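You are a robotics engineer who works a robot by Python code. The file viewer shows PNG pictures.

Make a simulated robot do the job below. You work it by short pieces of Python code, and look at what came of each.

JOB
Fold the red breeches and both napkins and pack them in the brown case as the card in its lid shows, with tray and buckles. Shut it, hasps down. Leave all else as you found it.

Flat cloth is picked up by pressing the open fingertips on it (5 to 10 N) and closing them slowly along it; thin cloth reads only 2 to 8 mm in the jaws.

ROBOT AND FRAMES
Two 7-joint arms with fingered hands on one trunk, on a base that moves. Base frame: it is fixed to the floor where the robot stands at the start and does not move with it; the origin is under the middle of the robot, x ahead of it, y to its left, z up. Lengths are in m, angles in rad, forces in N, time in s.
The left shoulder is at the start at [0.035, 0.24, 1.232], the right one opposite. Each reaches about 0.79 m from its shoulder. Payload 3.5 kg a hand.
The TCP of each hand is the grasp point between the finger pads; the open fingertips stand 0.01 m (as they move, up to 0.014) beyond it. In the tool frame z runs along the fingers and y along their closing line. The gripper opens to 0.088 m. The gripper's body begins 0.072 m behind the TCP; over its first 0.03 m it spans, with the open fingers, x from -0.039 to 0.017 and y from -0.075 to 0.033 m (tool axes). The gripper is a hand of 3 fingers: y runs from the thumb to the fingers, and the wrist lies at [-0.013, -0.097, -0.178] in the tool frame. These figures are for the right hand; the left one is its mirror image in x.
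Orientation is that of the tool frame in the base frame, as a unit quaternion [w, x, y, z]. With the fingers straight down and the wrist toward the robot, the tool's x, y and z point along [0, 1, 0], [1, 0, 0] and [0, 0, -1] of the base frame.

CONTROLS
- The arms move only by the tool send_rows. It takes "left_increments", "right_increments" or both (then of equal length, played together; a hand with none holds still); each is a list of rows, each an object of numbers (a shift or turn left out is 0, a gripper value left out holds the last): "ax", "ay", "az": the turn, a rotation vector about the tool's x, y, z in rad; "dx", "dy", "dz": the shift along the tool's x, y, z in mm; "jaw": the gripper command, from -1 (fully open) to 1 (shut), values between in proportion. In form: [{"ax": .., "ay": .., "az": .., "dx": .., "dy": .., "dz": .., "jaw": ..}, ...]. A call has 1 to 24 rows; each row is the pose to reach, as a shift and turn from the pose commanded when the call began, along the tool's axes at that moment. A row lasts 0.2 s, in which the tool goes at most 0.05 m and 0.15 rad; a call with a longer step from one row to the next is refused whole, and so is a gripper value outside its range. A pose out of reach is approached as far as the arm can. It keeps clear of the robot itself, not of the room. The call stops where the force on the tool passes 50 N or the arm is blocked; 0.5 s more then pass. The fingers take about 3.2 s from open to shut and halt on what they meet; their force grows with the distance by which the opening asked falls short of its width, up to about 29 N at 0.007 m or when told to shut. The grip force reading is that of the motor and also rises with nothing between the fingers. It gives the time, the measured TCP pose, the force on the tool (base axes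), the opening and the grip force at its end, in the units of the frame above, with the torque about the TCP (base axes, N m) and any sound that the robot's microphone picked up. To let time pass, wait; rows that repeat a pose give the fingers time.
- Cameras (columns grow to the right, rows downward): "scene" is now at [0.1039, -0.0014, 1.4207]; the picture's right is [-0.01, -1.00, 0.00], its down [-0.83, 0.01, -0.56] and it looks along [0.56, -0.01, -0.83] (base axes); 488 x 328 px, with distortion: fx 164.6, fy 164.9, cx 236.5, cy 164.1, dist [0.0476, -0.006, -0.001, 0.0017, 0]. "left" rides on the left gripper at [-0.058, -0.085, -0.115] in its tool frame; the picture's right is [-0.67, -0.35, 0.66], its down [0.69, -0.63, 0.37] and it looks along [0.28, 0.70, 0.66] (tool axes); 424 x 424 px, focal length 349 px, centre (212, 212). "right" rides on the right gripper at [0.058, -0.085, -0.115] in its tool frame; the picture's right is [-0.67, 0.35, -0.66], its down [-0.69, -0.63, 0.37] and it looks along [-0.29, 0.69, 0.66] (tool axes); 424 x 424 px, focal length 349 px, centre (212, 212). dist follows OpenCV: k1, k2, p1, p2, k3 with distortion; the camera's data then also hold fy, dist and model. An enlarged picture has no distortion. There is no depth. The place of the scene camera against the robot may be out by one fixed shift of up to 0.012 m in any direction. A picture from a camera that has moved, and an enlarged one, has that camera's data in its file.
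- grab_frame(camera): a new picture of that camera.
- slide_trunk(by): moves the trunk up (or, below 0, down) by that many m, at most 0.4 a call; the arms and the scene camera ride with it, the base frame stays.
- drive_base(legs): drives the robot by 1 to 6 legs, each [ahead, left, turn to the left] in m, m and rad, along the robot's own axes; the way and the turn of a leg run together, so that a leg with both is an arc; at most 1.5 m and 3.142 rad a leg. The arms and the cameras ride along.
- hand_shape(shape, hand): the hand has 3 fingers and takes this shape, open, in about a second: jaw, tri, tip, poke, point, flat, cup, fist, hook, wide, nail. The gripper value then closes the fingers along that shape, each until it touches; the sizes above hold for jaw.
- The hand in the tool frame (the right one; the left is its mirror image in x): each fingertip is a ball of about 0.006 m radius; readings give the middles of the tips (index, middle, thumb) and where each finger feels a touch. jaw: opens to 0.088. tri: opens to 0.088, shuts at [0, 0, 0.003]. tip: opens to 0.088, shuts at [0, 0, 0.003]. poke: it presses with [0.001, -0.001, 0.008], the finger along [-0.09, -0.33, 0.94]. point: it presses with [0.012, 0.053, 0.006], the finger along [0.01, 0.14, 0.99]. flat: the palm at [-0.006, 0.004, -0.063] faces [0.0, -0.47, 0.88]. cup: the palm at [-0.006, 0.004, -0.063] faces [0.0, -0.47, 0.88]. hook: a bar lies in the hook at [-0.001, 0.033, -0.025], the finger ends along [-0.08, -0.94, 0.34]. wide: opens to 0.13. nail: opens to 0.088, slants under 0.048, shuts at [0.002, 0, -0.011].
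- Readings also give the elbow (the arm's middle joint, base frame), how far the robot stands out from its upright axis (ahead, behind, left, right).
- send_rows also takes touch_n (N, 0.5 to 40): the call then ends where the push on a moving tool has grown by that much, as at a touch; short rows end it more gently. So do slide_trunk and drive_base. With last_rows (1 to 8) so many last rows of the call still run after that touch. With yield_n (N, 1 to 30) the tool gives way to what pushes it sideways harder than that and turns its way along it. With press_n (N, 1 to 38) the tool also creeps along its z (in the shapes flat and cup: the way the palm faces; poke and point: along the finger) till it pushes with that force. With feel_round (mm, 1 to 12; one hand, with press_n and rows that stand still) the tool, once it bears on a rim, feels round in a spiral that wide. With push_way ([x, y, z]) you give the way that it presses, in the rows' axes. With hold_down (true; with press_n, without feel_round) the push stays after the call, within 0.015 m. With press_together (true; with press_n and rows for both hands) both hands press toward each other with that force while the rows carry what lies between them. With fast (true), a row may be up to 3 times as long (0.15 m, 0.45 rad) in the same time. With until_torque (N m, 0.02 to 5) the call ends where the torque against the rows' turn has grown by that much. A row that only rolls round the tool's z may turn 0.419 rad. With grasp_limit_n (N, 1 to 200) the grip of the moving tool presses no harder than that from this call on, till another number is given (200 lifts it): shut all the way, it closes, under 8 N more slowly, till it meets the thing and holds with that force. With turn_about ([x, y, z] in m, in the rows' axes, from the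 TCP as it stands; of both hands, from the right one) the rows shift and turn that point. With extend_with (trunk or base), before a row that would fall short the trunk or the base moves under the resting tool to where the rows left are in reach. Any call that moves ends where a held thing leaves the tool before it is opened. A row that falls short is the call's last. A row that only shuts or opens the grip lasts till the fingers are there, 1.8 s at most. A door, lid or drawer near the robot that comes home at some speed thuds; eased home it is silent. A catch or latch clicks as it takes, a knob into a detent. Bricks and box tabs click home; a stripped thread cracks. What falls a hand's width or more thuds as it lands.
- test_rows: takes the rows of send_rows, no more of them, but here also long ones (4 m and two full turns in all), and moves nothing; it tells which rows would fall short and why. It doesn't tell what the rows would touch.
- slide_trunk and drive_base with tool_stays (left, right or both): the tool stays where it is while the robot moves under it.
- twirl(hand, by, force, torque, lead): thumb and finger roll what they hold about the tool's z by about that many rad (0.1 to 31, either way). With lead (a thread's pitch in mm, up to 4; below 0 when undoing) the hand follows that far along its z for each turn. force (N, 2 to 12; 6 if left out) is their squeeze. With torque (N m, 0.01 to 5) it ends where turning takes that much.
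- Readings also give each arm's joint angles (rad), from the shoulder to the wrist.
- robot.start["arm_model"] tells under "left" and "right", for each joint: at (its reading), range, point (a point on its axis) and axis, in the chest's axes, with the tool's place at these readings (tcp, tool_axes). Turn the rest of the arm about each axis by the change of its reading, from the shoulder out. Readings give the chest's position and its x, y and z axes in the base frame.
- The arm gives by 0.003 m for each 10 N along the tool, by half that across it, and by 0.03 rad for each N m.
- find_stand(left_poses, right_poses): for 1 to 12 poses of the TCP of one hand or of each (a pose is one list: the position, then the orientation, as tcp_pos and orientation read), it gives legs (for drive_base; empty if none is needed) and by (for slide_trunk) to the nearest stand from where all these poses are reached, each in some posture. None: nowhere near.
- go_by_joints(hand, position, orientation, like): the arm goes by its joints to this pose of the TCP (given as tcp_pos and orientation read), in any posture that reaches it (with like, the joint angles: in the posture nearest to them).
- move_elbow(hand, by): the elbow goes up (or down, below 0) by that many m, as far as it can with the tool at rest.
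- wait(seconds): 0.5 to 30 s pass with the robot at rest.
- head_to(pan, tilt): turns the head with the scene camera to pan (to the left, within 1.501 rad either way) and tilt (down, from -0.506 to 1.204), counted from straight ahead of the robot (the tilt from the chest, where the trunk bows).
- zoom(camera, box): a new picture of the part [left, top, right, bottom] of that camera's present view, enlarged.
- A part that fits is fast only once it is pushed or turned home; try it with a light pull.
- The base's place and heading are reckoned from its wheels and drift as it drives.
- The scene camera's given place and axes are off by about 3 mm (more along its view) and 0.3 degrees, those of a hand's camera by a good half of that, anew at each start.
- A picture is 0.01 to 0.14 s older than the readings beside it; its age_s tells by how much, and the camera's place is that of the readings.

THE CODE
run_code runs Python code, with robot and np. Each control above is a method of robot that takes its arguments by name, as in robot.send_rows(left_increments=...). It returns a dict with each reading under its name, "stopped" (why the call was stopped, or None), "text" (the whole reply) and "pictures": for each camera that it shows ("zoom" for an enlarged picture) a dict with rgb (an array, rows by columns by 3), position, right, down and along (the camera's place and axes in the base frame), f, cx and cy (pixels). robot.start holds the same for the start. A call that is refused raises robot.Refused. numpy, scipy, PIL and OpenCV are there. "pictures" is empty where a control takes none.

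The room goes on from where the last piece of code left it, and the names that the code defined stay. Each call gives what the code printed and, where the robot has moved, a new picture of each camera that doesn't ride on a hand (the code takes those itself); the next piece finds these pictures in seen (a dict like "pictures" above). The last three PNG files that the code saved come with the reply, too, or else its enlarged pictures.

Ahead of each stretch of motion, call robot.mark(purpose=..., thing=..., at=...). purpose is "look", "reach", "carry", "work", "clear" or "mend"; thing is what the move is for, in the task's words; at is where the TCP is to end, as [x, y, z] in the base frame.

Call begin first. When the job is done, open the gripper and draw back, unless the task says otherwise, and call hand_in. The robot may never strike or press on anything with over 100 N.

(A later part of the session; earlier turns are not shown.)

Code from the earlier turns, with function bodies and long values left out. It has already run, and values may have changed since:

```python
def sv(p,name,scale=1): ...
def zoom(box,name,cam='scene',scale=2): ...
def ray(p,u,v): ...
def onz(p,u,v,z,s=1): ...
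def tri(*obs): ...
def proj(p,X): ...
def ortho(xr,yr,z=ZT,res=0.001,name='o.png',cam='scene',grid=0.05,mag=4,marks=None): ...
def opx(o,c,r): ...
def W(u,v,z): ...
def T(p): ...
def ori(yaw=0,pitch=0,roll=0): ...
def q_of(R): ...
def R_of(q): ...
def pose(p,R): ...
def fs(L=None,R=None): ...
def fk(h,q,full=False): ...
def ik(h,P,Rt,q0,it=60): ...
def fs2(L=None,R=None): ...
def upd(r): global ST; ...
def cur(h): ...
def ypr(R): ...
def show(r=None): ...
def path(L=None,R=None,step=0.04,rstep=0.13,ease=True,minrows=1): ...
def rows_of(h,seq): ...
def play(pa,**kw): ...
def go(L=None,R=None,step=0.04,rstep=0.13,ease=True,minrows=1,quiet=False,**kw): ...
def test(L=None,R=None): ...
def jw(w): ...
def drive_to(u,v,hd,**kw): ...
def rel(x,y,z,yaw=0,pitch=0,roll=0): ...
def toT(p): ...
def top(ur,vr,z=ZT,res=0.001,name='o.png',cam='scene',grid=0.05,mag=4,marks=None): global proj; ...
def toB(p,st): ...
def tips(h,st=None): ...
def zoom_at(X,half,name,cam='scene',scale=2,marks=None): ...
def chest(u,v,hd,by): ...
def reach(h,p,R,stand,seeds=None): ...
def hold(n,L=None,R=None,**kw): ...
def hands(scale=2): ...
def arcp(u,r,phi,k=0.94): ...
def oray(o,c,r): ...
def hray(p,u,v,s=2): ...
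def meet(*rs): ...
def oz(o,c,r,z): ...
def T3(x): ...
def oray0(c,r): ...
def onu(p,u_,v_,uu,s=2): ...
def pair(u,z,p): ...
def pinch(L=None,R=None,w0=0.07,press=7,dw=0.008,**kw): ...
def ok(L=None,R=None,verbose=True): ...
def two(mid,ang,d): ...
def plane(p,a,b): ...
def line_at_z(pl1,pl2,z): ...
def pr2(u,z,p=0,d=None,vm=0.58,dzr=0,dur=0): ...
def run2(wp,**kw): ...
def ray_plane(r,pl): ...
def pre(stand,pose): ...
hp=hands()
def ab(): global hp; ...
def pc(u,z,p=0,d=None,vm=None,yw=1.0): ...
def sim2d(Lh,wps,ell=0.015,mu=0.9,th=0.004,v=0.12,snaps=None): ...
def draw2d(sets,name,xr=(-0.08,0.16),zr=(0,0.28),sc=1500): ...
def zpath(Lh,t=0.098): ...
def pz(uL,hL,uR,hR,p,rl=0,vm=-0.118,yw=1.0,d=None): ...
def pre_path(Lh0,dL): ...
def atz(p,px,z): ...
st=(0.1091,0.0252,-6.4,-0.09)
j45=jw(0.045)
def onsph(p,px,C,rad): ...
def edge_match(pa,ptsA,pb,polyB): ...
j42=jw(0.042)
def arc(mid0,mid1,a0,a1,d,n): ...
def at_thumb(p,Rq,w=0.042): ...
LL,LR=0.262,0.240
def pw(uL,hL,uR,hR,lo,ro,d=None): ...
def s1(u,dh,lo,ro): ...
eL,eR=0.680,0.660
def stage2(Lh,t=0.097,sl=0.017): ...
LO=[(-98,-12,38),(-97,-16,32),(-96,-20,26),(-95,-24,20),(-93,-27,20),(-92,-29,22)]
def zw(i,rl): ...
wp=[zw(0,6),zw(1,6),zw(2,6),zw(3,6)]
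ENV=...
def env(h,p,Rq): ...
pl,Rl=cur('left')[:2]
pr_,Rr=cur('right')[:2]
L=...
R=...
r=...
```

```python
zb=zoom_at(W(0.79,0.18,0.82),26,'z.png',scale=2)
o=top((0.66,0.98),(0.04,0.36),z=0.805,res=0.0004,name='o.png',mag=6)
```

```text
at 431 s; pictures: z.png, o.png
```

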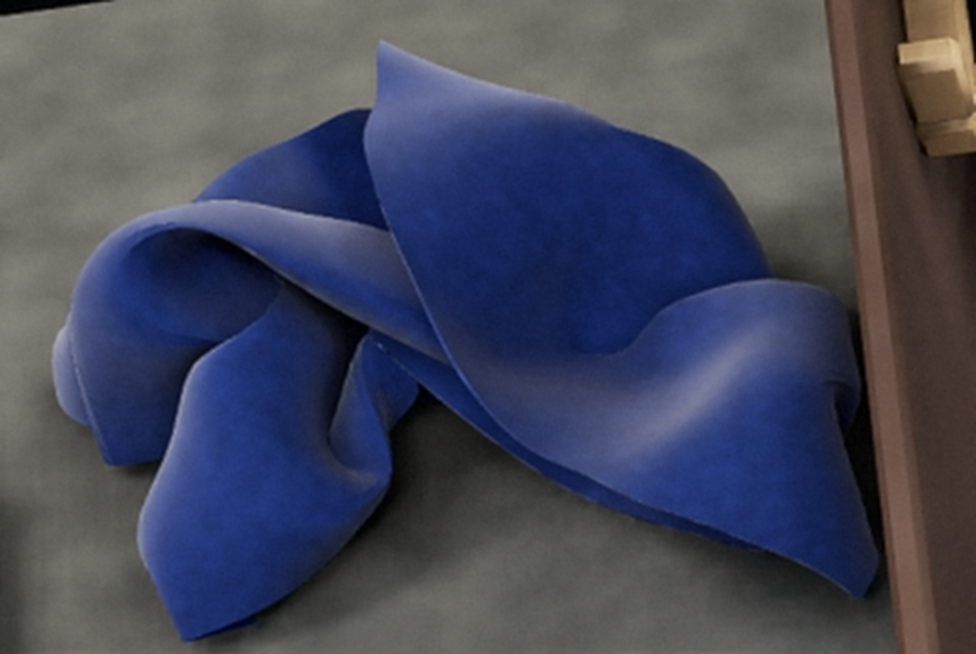

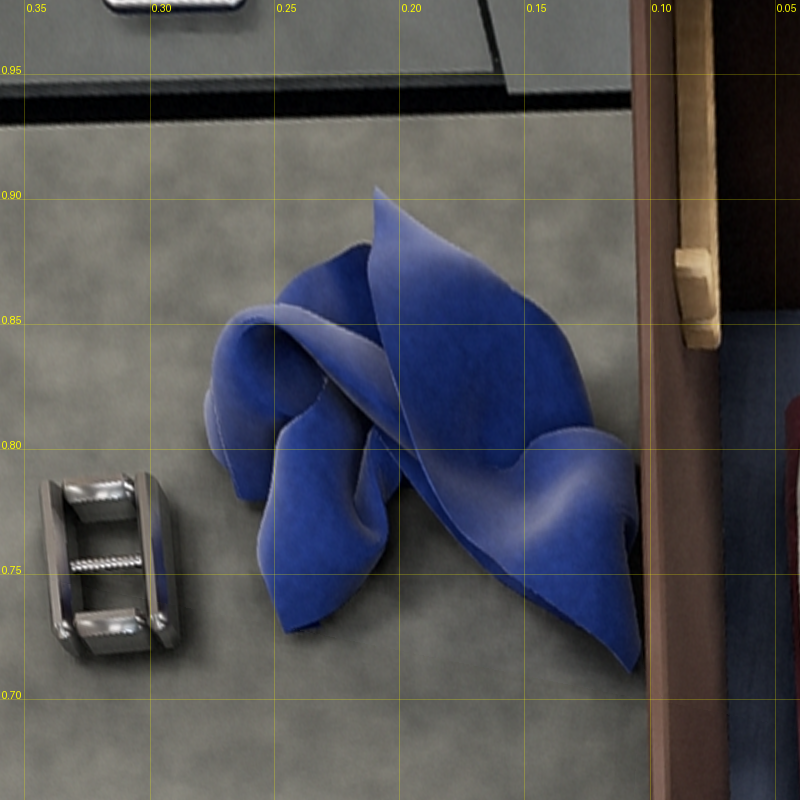

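```python
L=[(W(0.72,0.10,1.035),ori(-35,-6,6),j45),(W(0.775,0.225,0.985),ori(0,0,0),j45)]
R=[(W(0.68,-0.20,1.07),ori(2,-4,25),j42),(W(0.64,-0.19,1.10),ori(4,0,55),j42)]
robot.mark(purpose='reach',thing='blue napkin',at=[float(x) for x in W(0.825,0.19,0.85)])
if ok(L,R):
    r=go(L,R,step=0.035)
    ab();o=top((0.66,0.98),(0.04,0.36),z=0.805,res=0.0004,name='o.png',mag=3,cam='left')
```

```text
t 434.2 stopped: None
  left T [0.7751 0.2249 0.9849] ypr [-0.1  0.2 -0.1] F [-0.2, -2.0, -1.3] w 0.0435 g 0.1 elb [0.45 0.41 1.23] q [ 1.81  1.17 -1.72  1.52  1.58 -1.04  1.31]
  right T [ 0.6405 -0.1912  1.1   ] ypr [ 4.  -0.2 55.2] F [2.3, 0.5, 1.0] w 0.041 g 0.0 elb [ 0.29 -0.48  1.22] q [ 1.63  1.42 -1.43  1.76  2.62 -0.57  0.52]
  base [0.1091 0.0252] -6.4 chest [0.1244 0.0227 1.1406] bow 0.152 trunk [-0.218, 0.237] out [0.7, 0.26, 0.5, 0.55]
  > left joints allow a turn about the tool's z of: [1.571, -1.745]
  > right joints allow a turn about the tool's z of: [1.745, -1.571]
at 434 s; pictures: scene, ab.png, o.png
```

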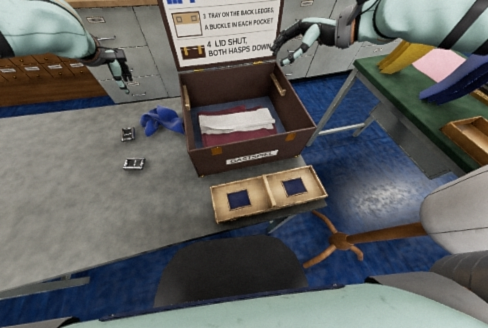

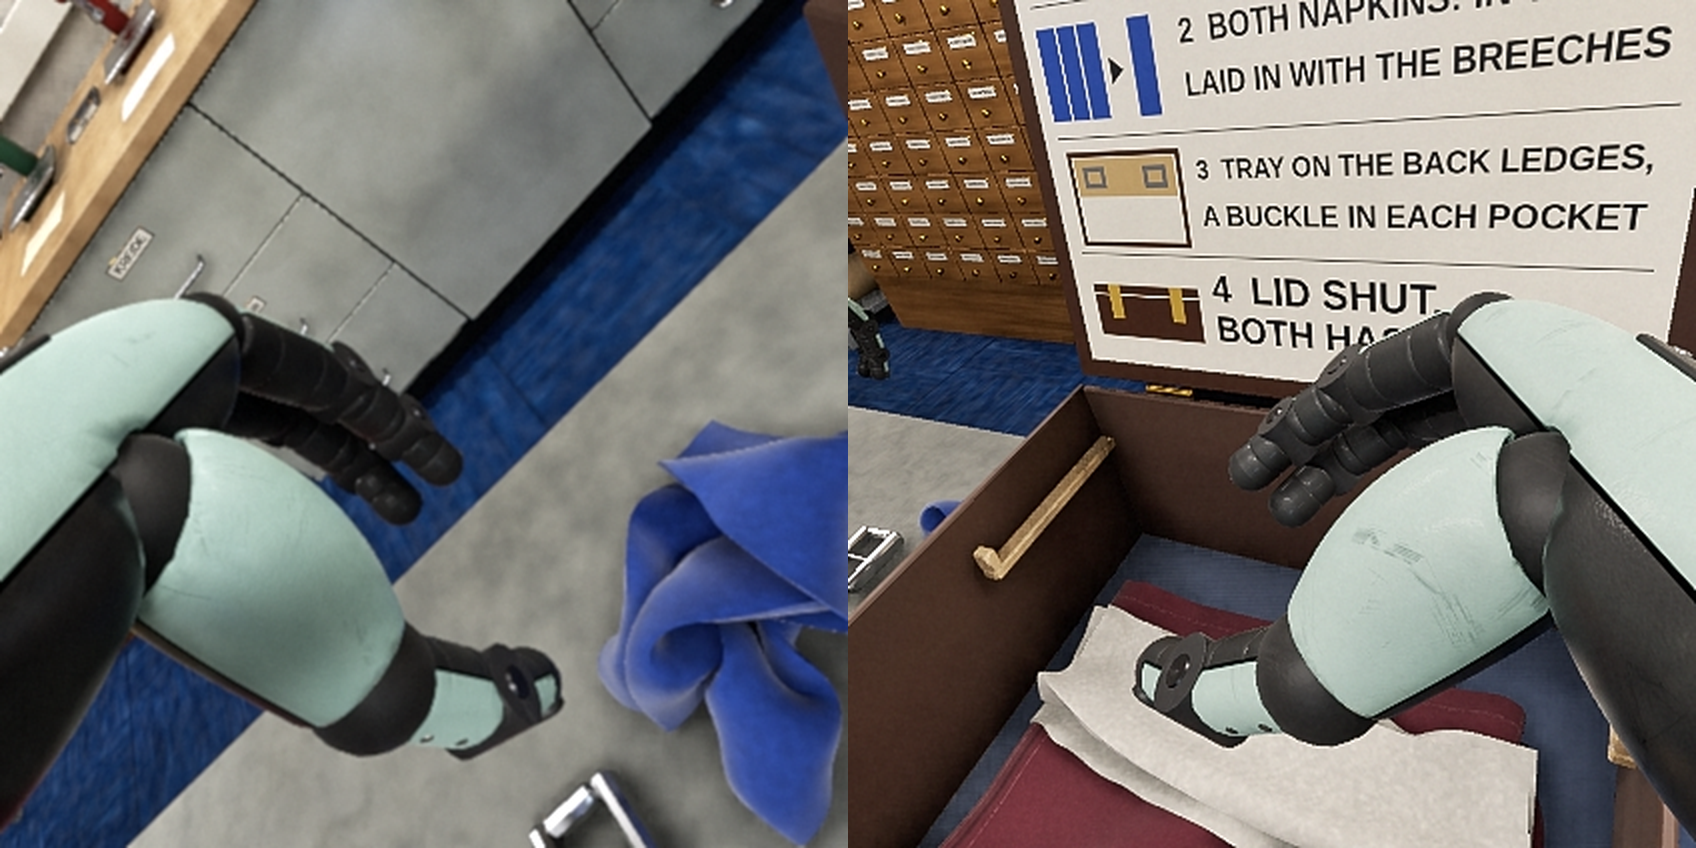

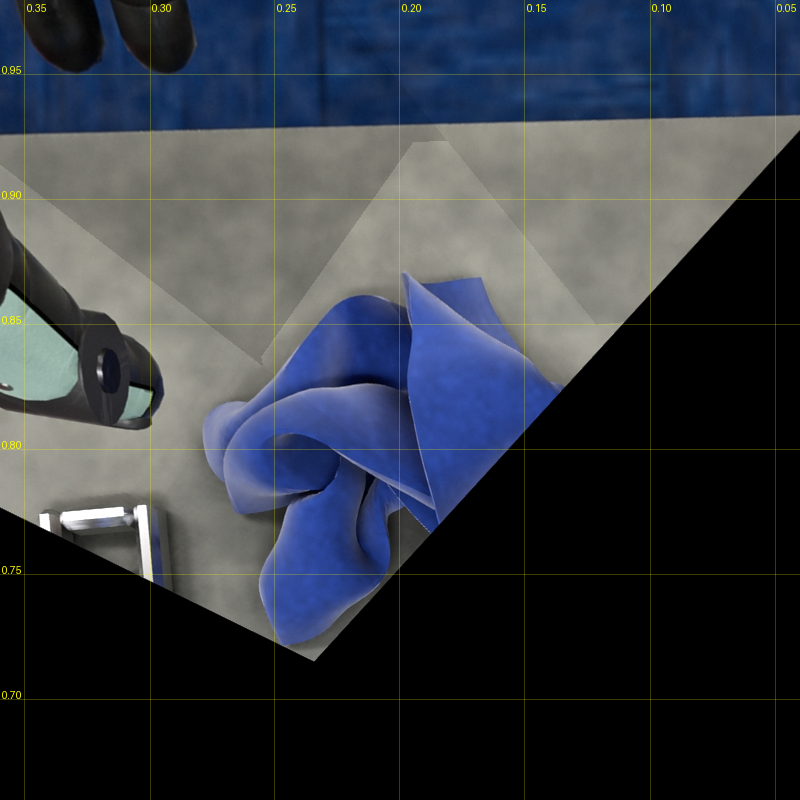

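```python
print('K1',meet(hray(zb,380,42),hray(hp['left'],657,462)))
print('e1');edge_match(zb,[(375,100),(366,150),(390,230),(440,340)],hp['left'],[(657,462),(690,492),(720,530),(790,580),(848,618)])
print('e2');edge_match(zb,[(430,63),(480,82),(570,108),(660,140)],hp['left'],[(657,462),(700,454),(745,450),(778,438),(848,435)])
print('under',meet(hray(zb,200,200),hray(hp['left'],640,650)))
z=robot.zoom(camera='left',box=[294,190,424,320])['pictures']['zoom'];sv(z,'z.png',2)
```

```text
K1 (array([0.8437, 0.1922, 0.852 ]), [0.0019, 0.0019])
e1
(375, 100) (array([0.8316, 0.1929, 0.8481]), [0.0, 0.0])
(366, 150) (array([0.8108, 0.1924, 0.8529]), [0.0, 0.0])
(390, 230) (array([0.7976, 0.1912, 0.8428]), [0.0, 0.0])
(440, 340) (array([0.7848, 0.1882, 0.8229]), [0.0, 0.0])
e2
(430, 63) (array([0.8269, 0.1771, 0.8594]), [0.0, 0.0])
(480, 82) (array([0.8174, 0.1664, 0.8608]), [0.0, 0.0])
(570, 108) (array([0.8026, 0.1472, 0.8635]), [0.0, 0.0])
(660, 140) (array([0.8072, 0.1368, 0.846 ]), [0.0035, 0.0035])
under (array([0.7836, 0.2278, 0.869 ]), [0.0095, 0.0095])
at 434 s; pictures: z.png
```

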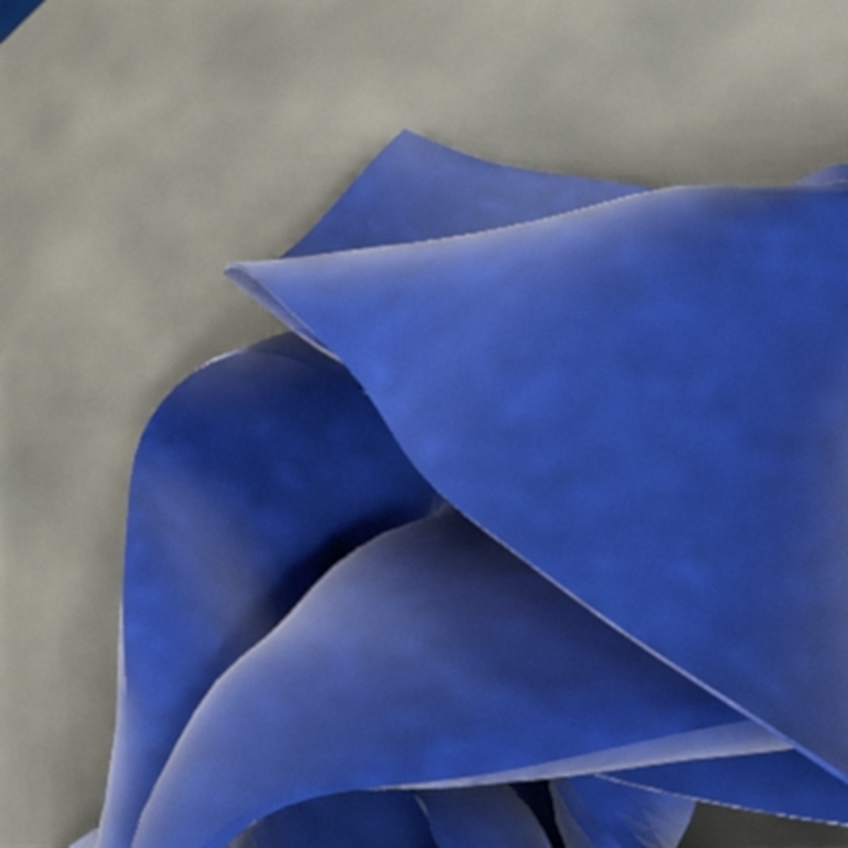

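```python
j55=jw(0.052)
L=[(W(0.795,0.190,0.90),ori(-55,0,22),j55),(W(0.812,0.182,0.862),ori(-68,0,30),j55),(W(0.820,0.181,0.843),ori(-68,0,32),j55)]
robot.mark(purpose='reach',thing='blue napkin',at=[float(x) for x in L[-1][0]])
if ok(L,None):
    r=go(L,None,step=0.025,rstep=0.13)
    ab();zb2=zoom_at(W(0.79,0.18,0.83),30,'z.png',scale=2)
```

```text
t 437.3 stopped: None
  left T [0.8203 0.1818 0.8428] ypr [-68.3  -0.5  31.8] F [0.1, -2.2, 0.9] w 0.0512 g 0.1 elb [0.48 0.38 1.12] q [ 1.45  0.93 -1.64  1.2   1.58 -0.36 -0.45]
  right T [ 0.6406 -0.1915  1.1002] ypr [ 4.1 -0.  55.2] F [3.2, 0.1, 1.3] w 0.041 g 0.0 elb [ 0.29 -0.48  1.22] q [ 1.64  1.42 -1.43  1.76  2.62 -0.56  0.52]
  base [0.1091 0.0252] -6.4 chest [0.1246 0.0225 1.1405] bow 0.153 trunk [-0.218, 0.237] out [0.73, 0.26, 0.47, 0.55]
  > left joints allow a turn about the tool's z of: [0.0, 0.0]
at 437 s; pictures: scene, ab.png, z.png
```

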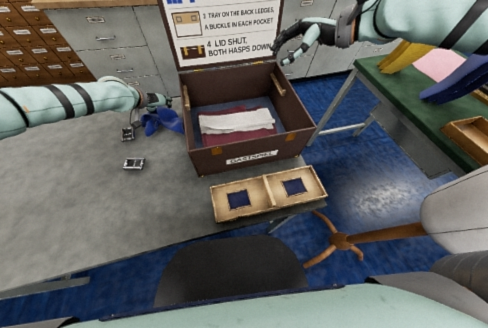

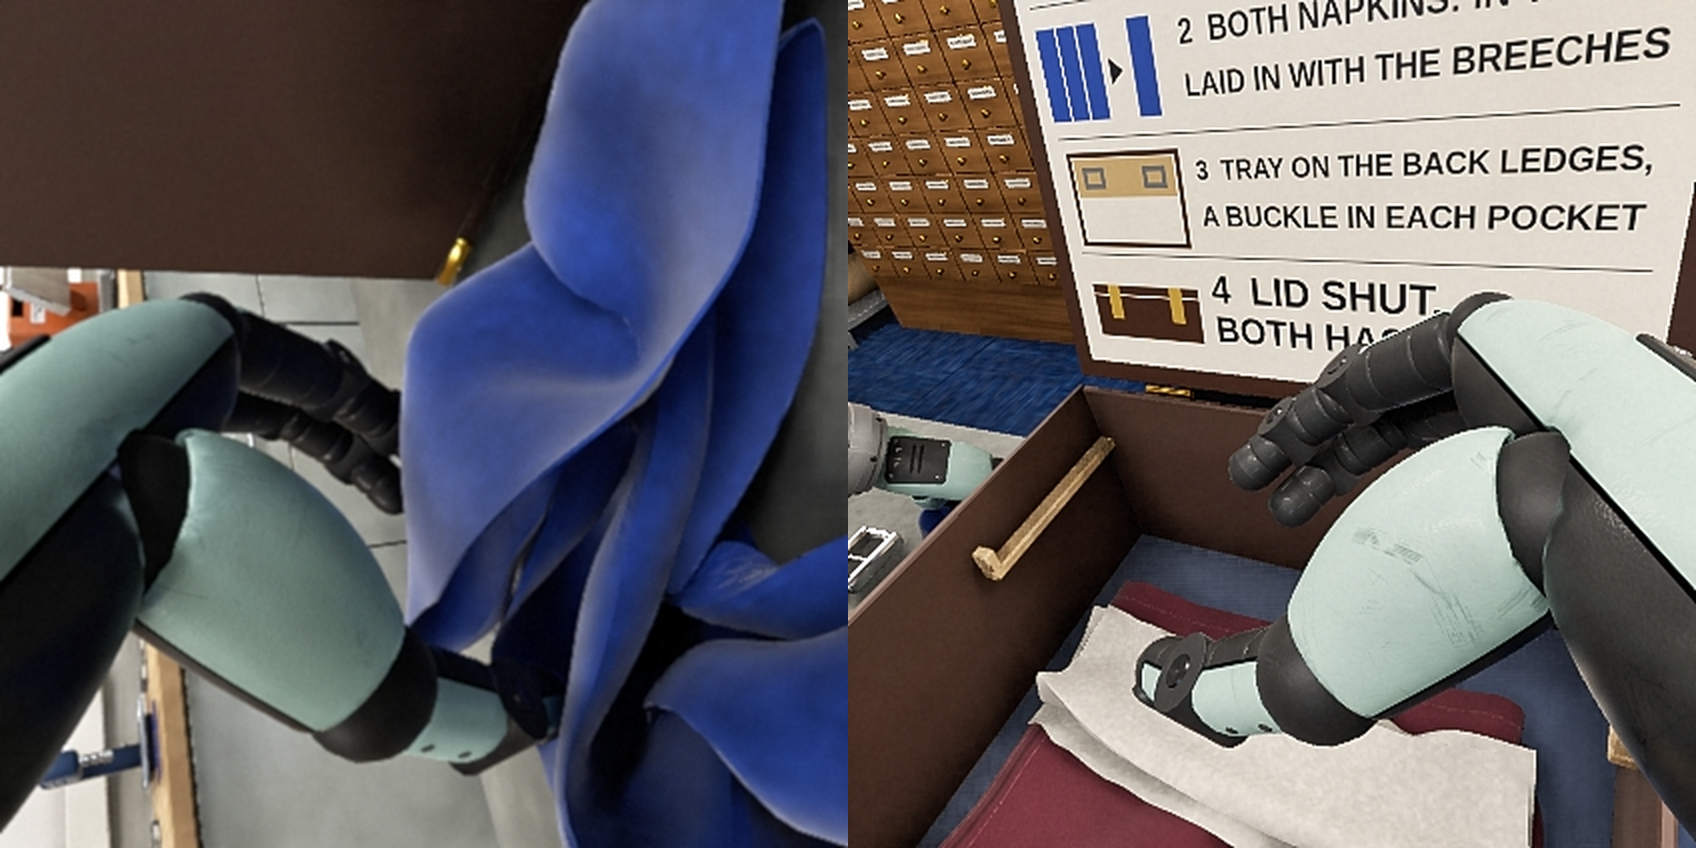

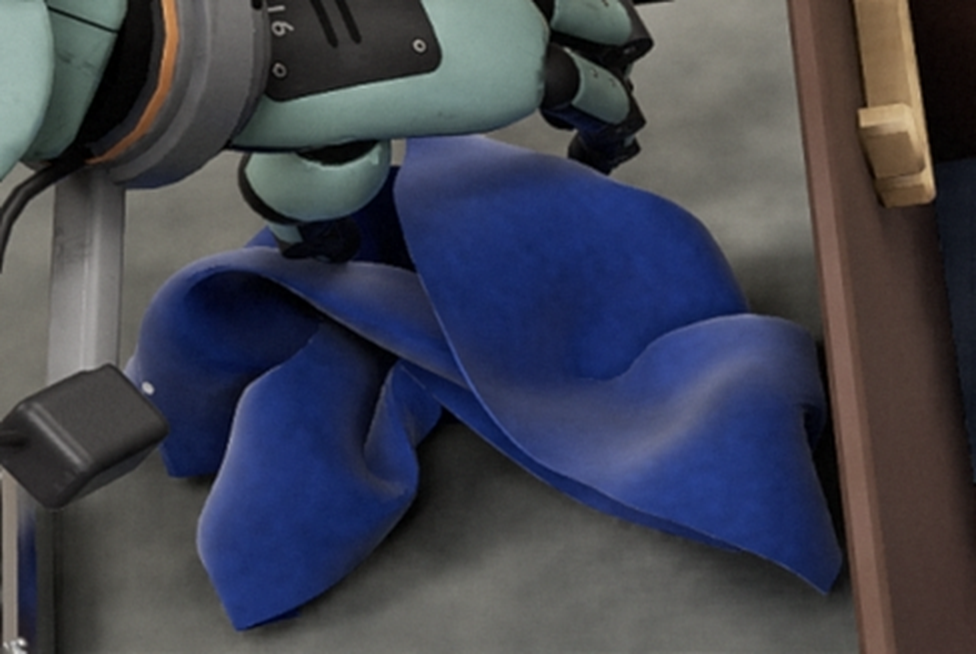

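```python
r=go([(W(0.822,0.180,0.847),ori(-68,0,32),jw(0.02))],None,step=0.002,ease=False,quiet=True)
r=hold(1,L=1)
L=[(W(0.80,0.185,0.93),ori(-66,0,32)),(W(0.73,0.19,1.14),ori(-58,2,32)),(W(0.665,0.15,1.31),ori(-50,4,32)),(W(0.65,0.0,1.33),ori(-45,4,32))]
robot.mark(purpose='carry',thing='blue napkin',at=[float(x) for x in L[-1][0]])
if ok(L,None):
    r=go(L,None,step=0.035)
    ab();z2=zoom_at(W(0.65,0.0,1.13),110,'z0.png',scale=2)
```

```text
t 440.1 stopped: None
  left T [0.8215 0.1794 0.847 ] ypr [-68.   -0.1  32.3] F [-0.2, -2.3, 0.9] w 0.0042 g 28.9 elb [0.48 0.38 1.13] q [ 1.46  0.93 -1.64  1.21  1.56 -0.35 -0.43]
  right T [ 0.6405 -0.1913  1.1001] ypr [ 4.1 -0.  55.2] F [3.2, 0.2, 1.4] w 0.041 g 0.1 elb [ 0.29 -0.48  1.22] q [ 1.64  1.42 -1.43  1.76  2.62 -0.56  0.52]
  base [0.1091 0.0252] -6.4 chest [0.1244 0.0226 1.1405] bow 0.153 trunk [-0.218, 0.237] out [0.72, 0.26, 0.46, 0.55]
  > left_mean force: [-0.14, -2.31, 1.0]
  > right_mean force: [3.22, 0.13, 1.41]
  > left joints allow a turn about the tool's z of: [0.0, 0.0]
t 445.9 stopped: None
  left T [0.6496 0.0031 1.3305] ypr [-44.9   4.2  31.9] F [-0.2, -2.7, 0.5] w 0.0 g 29.2 elb [0.4  0.28 1.4 ] q [ 2.53  0.82 -1.58  1.36  2.12 -1.56  0.7 ]
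  right T [ 0.6404 -0.1916  1.0999] ypr [ 4.1 -0.  55.2] F [1.9, 1.1, 2.1] w 0.041 g 0.1 elb [ 0.29 -0.48  1.22] q [ 1.64  1.42 -1.43  1.76  2.62 -0.56  0.52]
  base [0.1091 0.0252] -6.4 chest [0.1239 0.022  1.1406] bow 0.152 trunk [-0.218, 0.237] out [0.62, 0.26, 0.35, 0.55]
  > left joints allow a turn about the tool's z of: [1.047, -1.745]
at 448 s; pictures: scene, ab.png, z0.png
```

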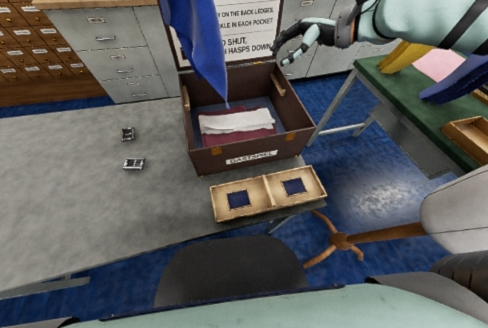

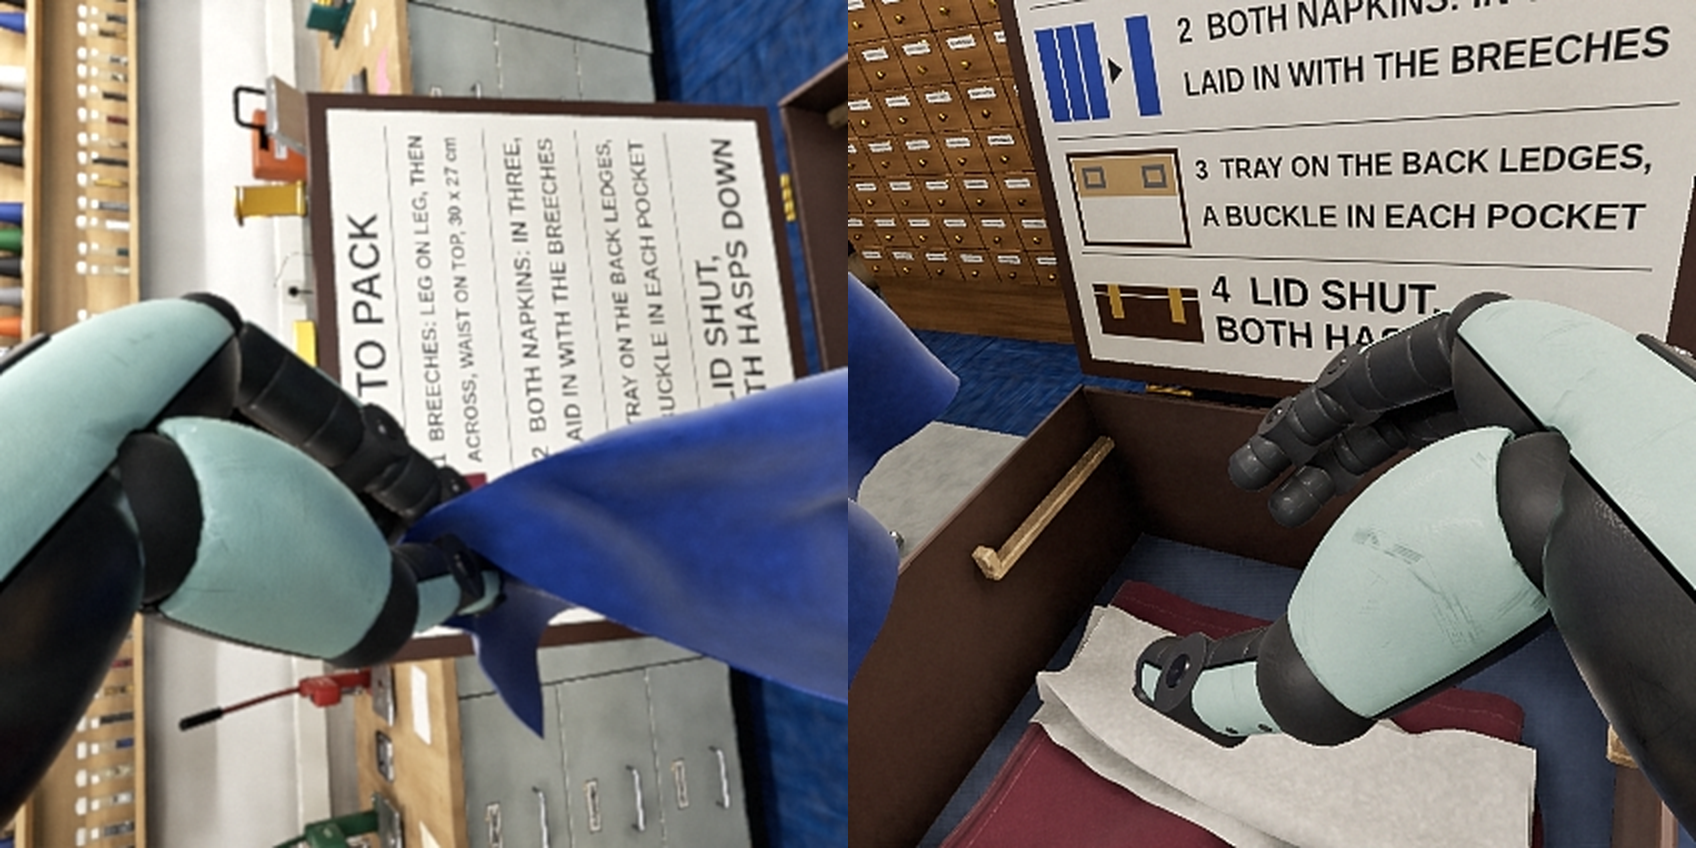

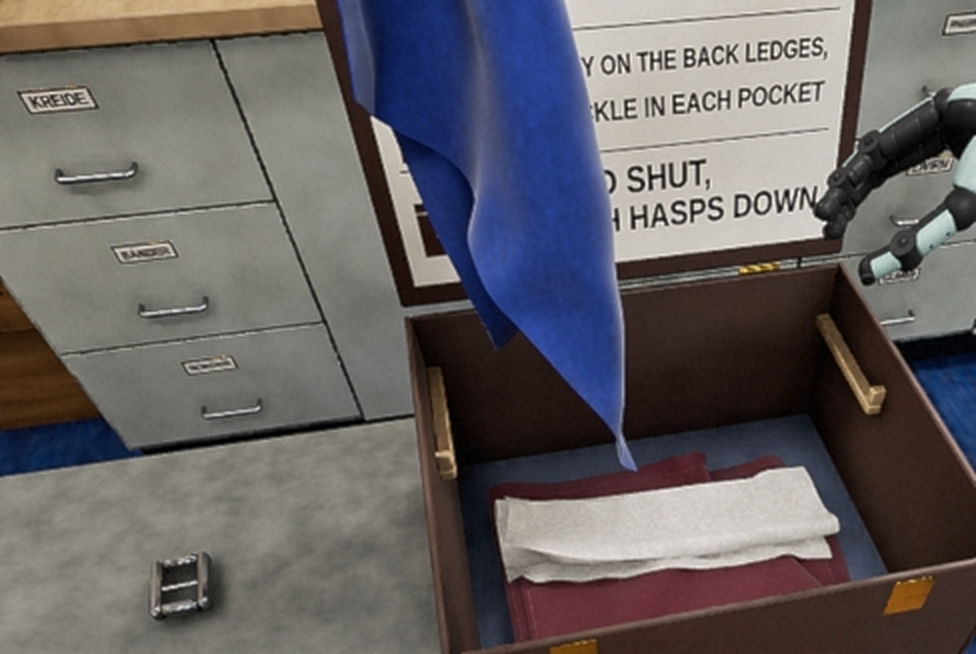

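```python
for nm,px in dict(K5=(634,470),K5b=(618,440),K6=(500,348),K2=(357,100)).items():
    print(nm,[onu(z2,*px,uu).tolist() for uu in (0.60,0.63,0.66,0.69)])
for p_,rl in ((4,32),(15,45),(25,50)):
    print(reach('left',W(0.63,-0.03,1.42),ori(-45,p_,rl),st))
print(reach('right',W(0.62,-0.09,1.08),ori(0,0,90),st))
zoom_at(W(0.63,-0.05,1.02),30,'z.png',scale=2)
```

```text
K5 [[0.6, -0.06, 1.004], [0.63, -0.065, 0.977], [0.66, -0.07, 0.949], [0.69, -0.075, 0.922]]
K5b [[0.6, -0.051, 1.027], [0.63, -0.056, 1.002], [0.66, -0.06, 0.977], [0.69, -0.064, 0.951]]
K6 [[0.6, 0.004, 1.091], [0.63, 0.005, 1.071], [0.66, 0.005, 1.051], [0.69, 0.006, 1.032]]
K2 [[0.6, 0.038, 1.192], [0.63, 0.041, 1.181], [0.66, 0.045, 1.171], [0.69, 0.048, 1.16]]
None
(0.7, np.float64(0.543), 0.6, 0.09, array([0.46, 0.19, 1.32]), array([ 2.18,  0.45, -0.55,  1.23,  1.56, -2.26,  0.67]))
(0.7, np.float64(0.509), 0.7, 0.12, array([0.44, 0.27, 1.35]), array([ 2.27,  0.74, -0.95,  1.45,  1.61, -1.74,  0.56]))
(0.7, np.float64(0.39), 0.6, 0.126, array([ 0.3 , -0.32,  0.9 ]), array([ 0.61,  0.36, -0.04,  1.91,  1.63, -1.09,  1.28]))
at 450 s; pictures: z.png
```

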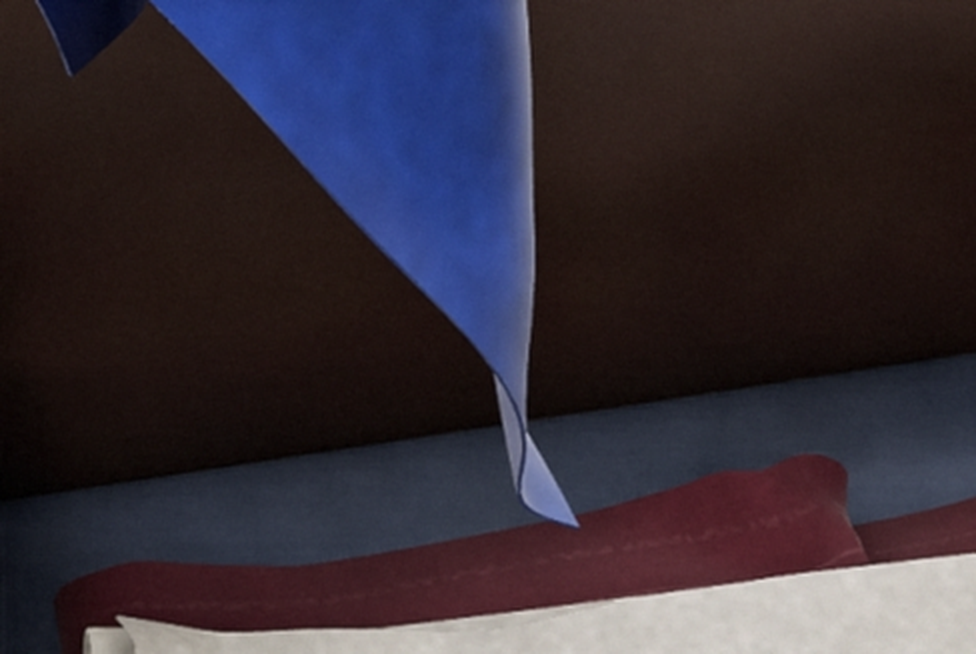

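```python
cands=[((0.63,-0.03,1.415),(-120,0,52)),((0.62,-0.02,1.41),(-120,-5,55)),((0.61,-0.01,1.41),(-115,0,55))]
for p,o3 in cands: print(reach('left',W(*p),ori(*o3),st))
L=[(W(0.64,-0.015,1.38),ori(-80,4,45)),(W(0.635,-0.03,1.415),ori(-120,0,54))]
R=[(W(0.63,-0.16,1.09),ori(2,0,70),j42),(W(0.625,-0.135,1.085),ori(0,0,85),j42)]
robot.mark(purpose='reach',thing='blue napkin',at=[float(x) for x in W(0.61,-0.05,1.08)])
if ok(L,R):
    r=go(L,R,step=0.03,rstep=0.10)
    ab();z2=zoom_at(W(0.62,-0.05,1.12),60,'z0.png',scale=2)
```

```text
(0.7, np.float64(0.56), 0.65, 0.122, array([0.48, 0.26, 1.3 ]), array([ 2.05,  0.64, -0.45,  1.09,  2.22, -1.81, -0.61]))
(0.7, np.float64(0.535), 0.73, 0.13, array([0.48, 0.27, 1.29]), array([ 2.01,  0.69, -0.45,  1.27,  2.13, -1.8 , -0.52]))
(0.7, np.float64(0.523), 0.41, 0.153, array([0.43, 0.34, 1.35]), array([ 2.26,  1.01, -1.09,  1.36,  2.45, -1.28, -0.76]))
t 453.1 stopped: stopped in row 15 (right hand): the arm was blocked; the commanded pose is now the measured one
  left T [ 0.636  -0.0249  1.41  ] ypr [-112.8    1.6   52.5] F [0.4, -2.2, -0.5] w 0.0 g 29.1 elb [0.44 0.31 1.34] q [ 2.22  0.88 -0.98  1.2   2.4  -1.4  -0.73]
  right T [ 0.6264 -0.136   1.0852] ypr [-0.3 -0.9 82.4] F [4.3, 2.1, 1.7] w 0.041 g 0.1 elb [ 0.29 -0.48  1.1 ] q [ 0.98  1.22 -0.81  1.89  2.49 -0.29  0.55]
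  base [0.1091 0.0253] -6.4 chest [0.1249 0.0244 1.141 ] bow 0.152 trunk [-0.219, 0.236] out [0.59, 0.26, 0.4, 0.55]
  > left joints allow a turn about the tool's z of: [0.873, -3.142]
  > right joints allow a turn about the tool's z of: [1.92, -1.745]
  > the right forearm leant on something, up to 15 N
  > stops so far: 1
  > stopped in row 15 (right hand): the arm was blocked; the commanded pose is now the measured one
at 455 s; pictures: scene, ab.png, z0.png
```

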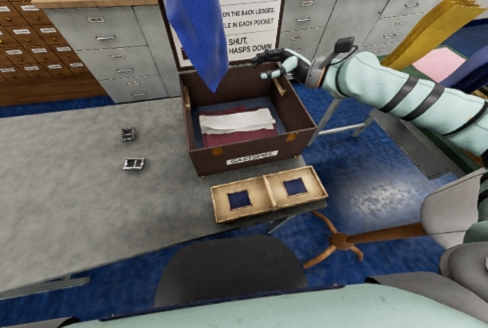

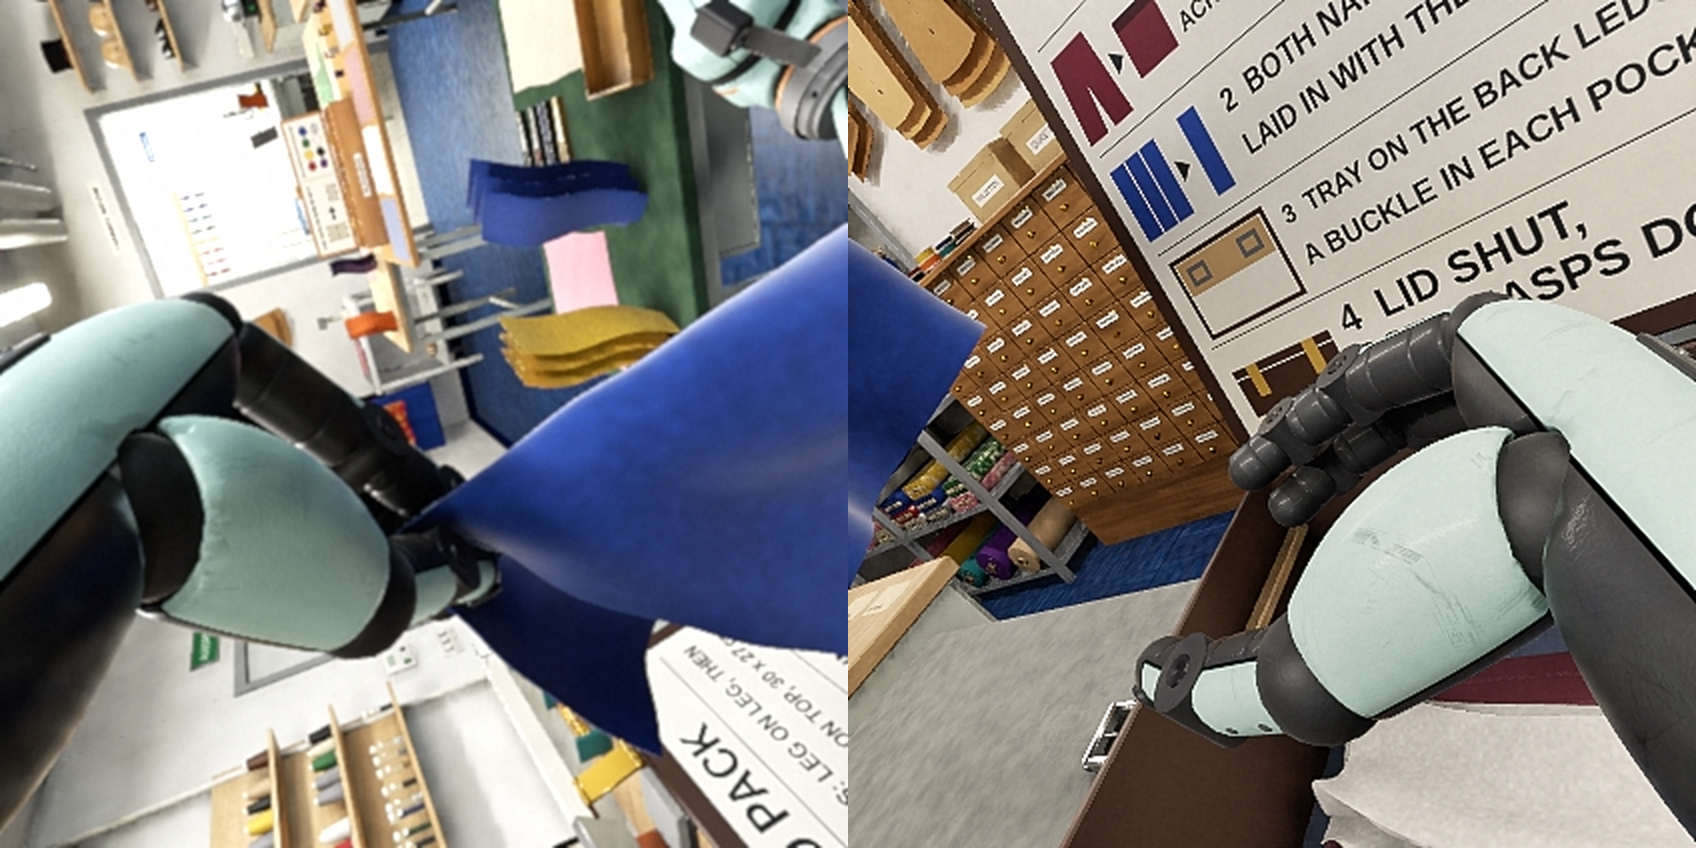

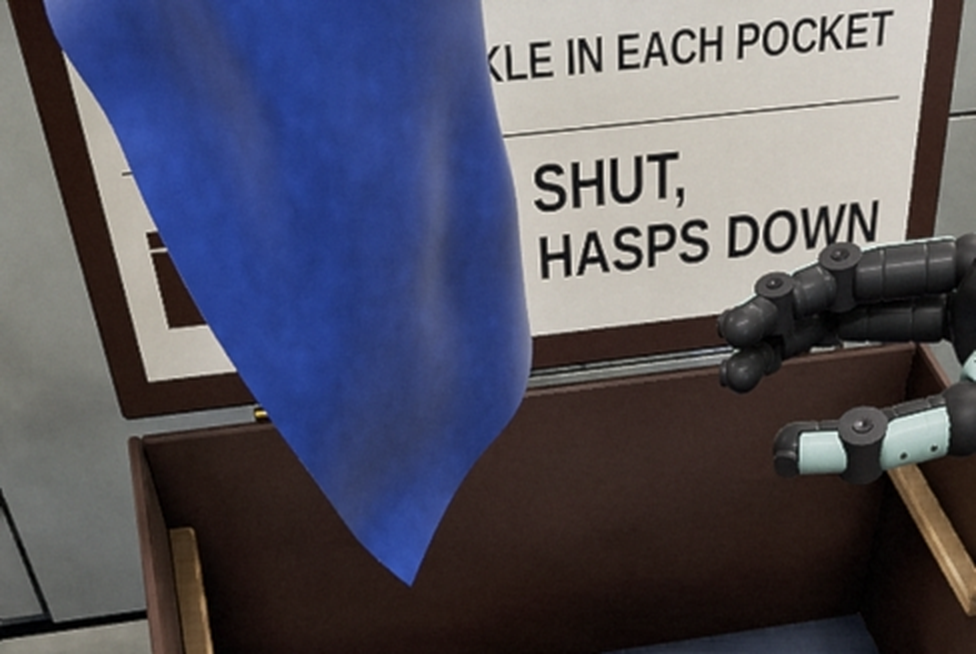

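```python
robot.mark(purpose='mend',thing='blue napkin',at=[float(x) for x in cur('right')[0]])
r=upd(robot.move_elbow(hand='right',by=0.16));show(r)
z2=zoom_at(W(0.62,-0.05,1.12),60,'z0.png',scale=2)
for uu in (0.56,0.58,0.60,0.62): print(onu(z2,412,586,uu))
p=robot.grab_frame(camera='scene')['pictures']['scene'];sv(p,'s.png',2)
```

```text
t 456.0 stopped: None
  left T [ 0.6351 -0.0266  1.4107] ypr [-112.8    1.7   52.5] F [0.4, -2.1, -1.2] w 0.0 g 28.4 elb [0.44 0.31 1.34] q [ 2.22  0.88 -0.98  1.2   2.4  -1.4  -0.73]
  right T [ 0.6251 -0.1383  1.0856] ypr [ 0.5  0.  82.4] F [4.9, 0.7, 1.2] w 0.041 g 0.1 elb [ 0.29 -0.48  1.11] q [ 1.04  1.26 -0.9   1.89  2.69 -0.26  0.37]
  base [0.109  0.0251] -6.4 chest [0.1239 0.023  1.1413] bow 0.152 trunk [-0.219, 0.236] out [0.59, 0.26, 0.39, 0.55]
  > right hand out of reach, approached as far as the arm can: row 1
  > the right forearm leant on something, up to 24 N
  > stops so far: 1
[ 0.56  -0.018  1.089]
[ 0.58  -0.019  1.074]
[ 0.6   -0.02   1.059]
[ 0.62  -0.022  1.044]
at 456 s; pictures: scene, z0.png, s.png
```

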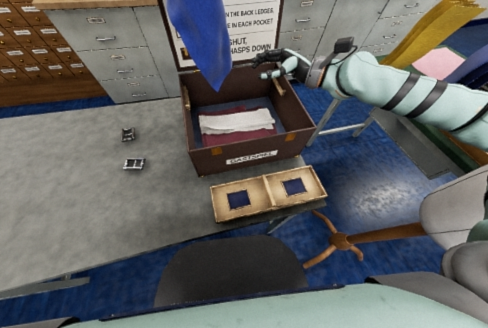

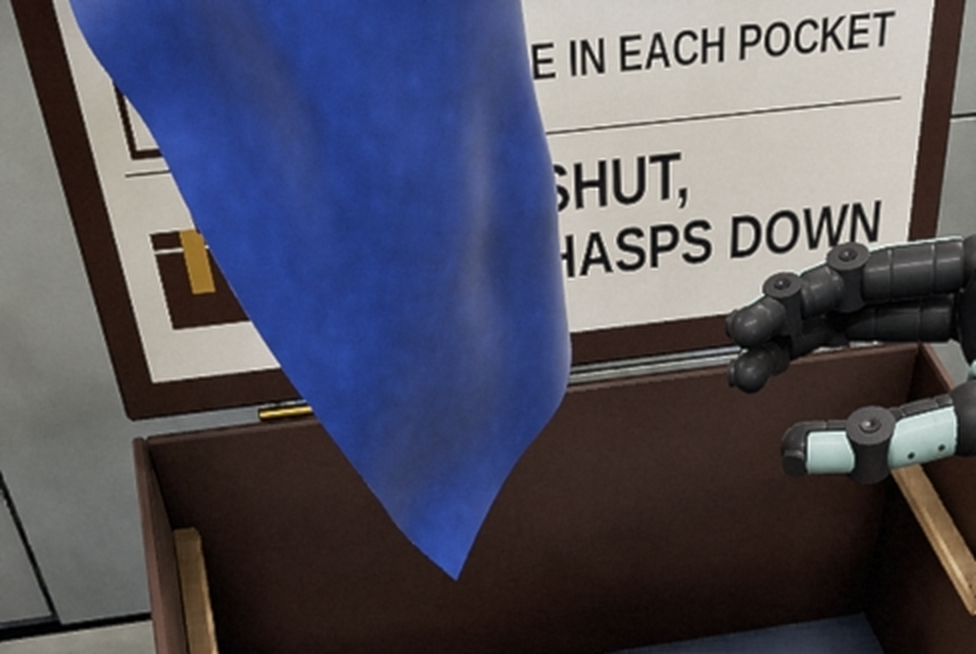

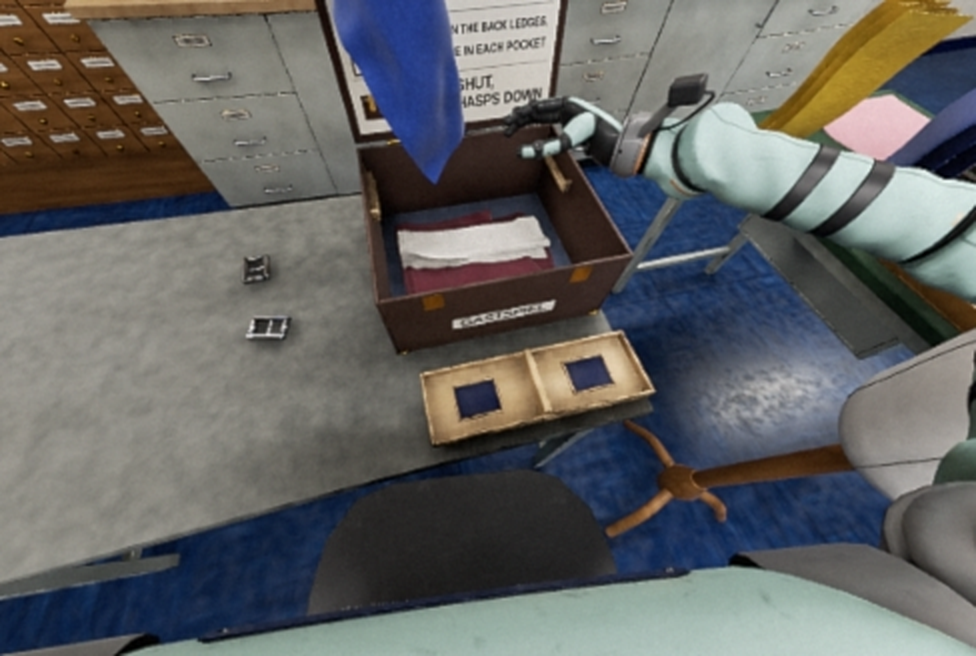

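```python
pb=p
r=drive_to(0.105,0.095,-6.4)
p=robot.grab_frame(camera='scene')['pictures']['scene'];sv(p,'s.png',2)
sv(robot.start['pictures']['scene'],'s0.png',2)
print('hub before drive',T(onz(pb,680,484,0.12,2)).round(3))
```

```text
t 458.0 stopped: None
  left T [0.6316 0.0467 1.4107] ypr [-112.9    1.5   52.5] F [0.3, -2.0, -1.5] w 0.0 g 28.7 elb [0.44 0.38 1.34] q [ 2.22  0.88 -0.98  1.2   2.4  -1.4  -0.73]
  right T [ 0.6217 -0.0652  1.0859] ypr [ 0.6  0.  82.3] F [3.2, 1.6, 1.0] w 0.041 g 0.0 elb [ 0.29 -0.41  1.11] q [ 1.04  1.26 -0.9   1.89  2.69 -0.26  0.37]
  base [0.1013 0.0977] -6.4 chest [0.12   0.0955 1.1412] bow 0.151 trunk [-0.219, 0.236] out [0.59, 0.26, 0.39, 0.55]
  > stops so far: 1
hub before drive [ 0.214 -0.698  0.12 ]
at 458 s; pictures: scene, s.png, s0.png
```

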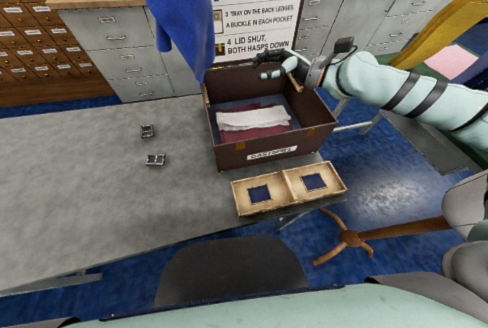

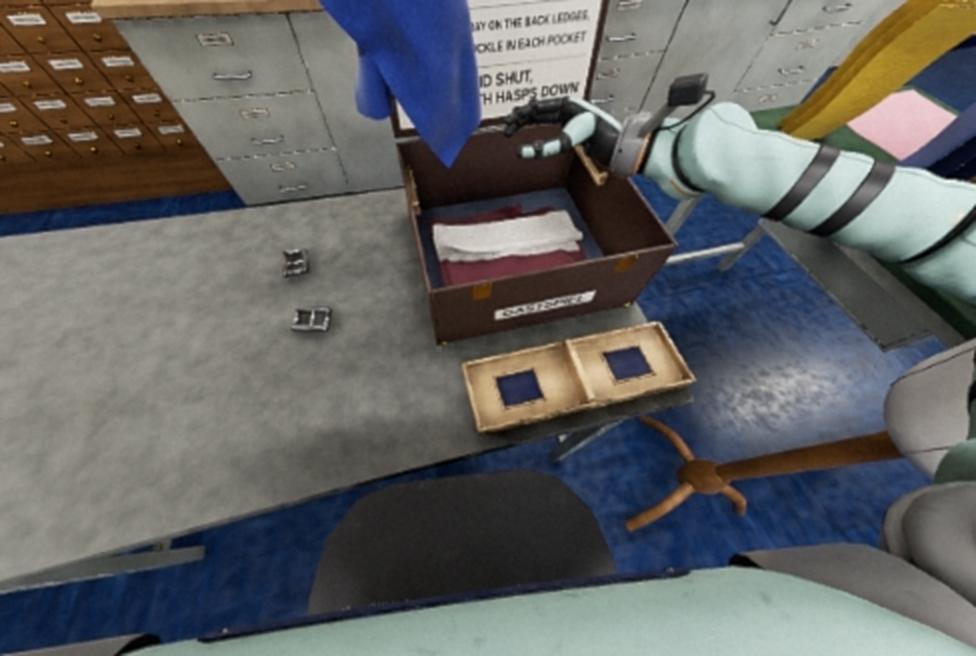

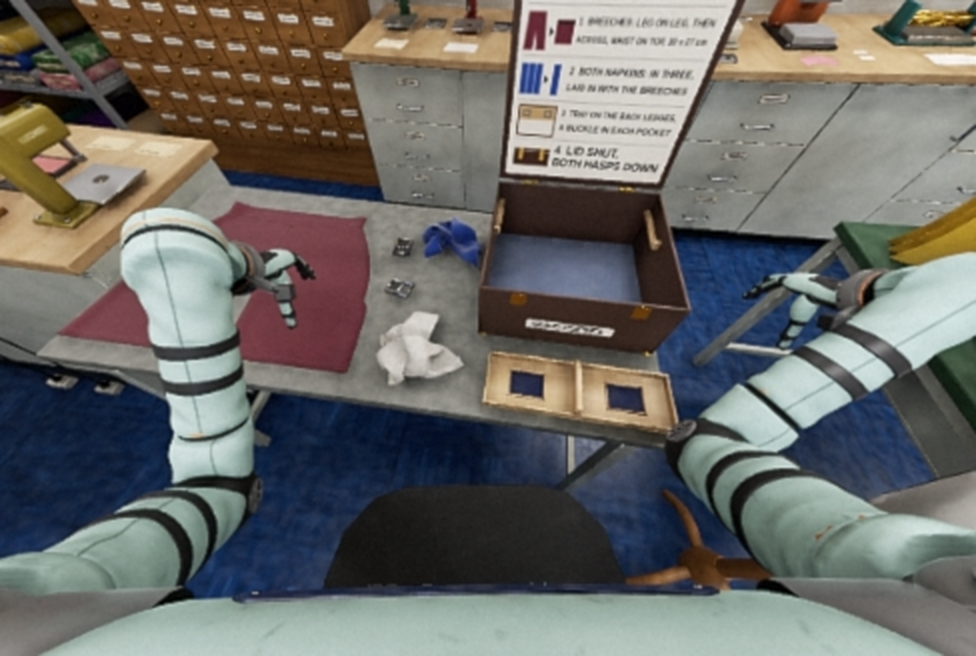

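```python
p0=robot.start['pictures']['scene']
print('start  foot far',T(onz(p0,665,491,0.02,2)).round(3),'foot near',T(onz(p0,628,580,0.02,2)).round(3))
print('now    foot far',T(onz(p,642,419,0.02,2)).round(3),'foot near',T(onz(p,628,526,0.02,2)).round(3))
print('case corner start',T(onz(p0,651,354,0.80,2)).round(3),' now',T(onz(p,631,305,0.80,2)).round(3))
ab();z2=zoom_at(W(0.62,0.02,1.12),60,'z0.png',scale=2)
```

```text
start  foot far [ 0.42  -0.668  0.02 ] foot near [ 0.126 -0.499  0.02 ]
now    foot far [ 0.443 -0.661  0.02 ] foot near [ 0.125 -0.449  0.02 ]
case corner start [ 0.512 -0.306  0.8  ]  now [ 0.528 -0.3    0.8  ]
at 462 s; pictures: ab.png, z0.png
```

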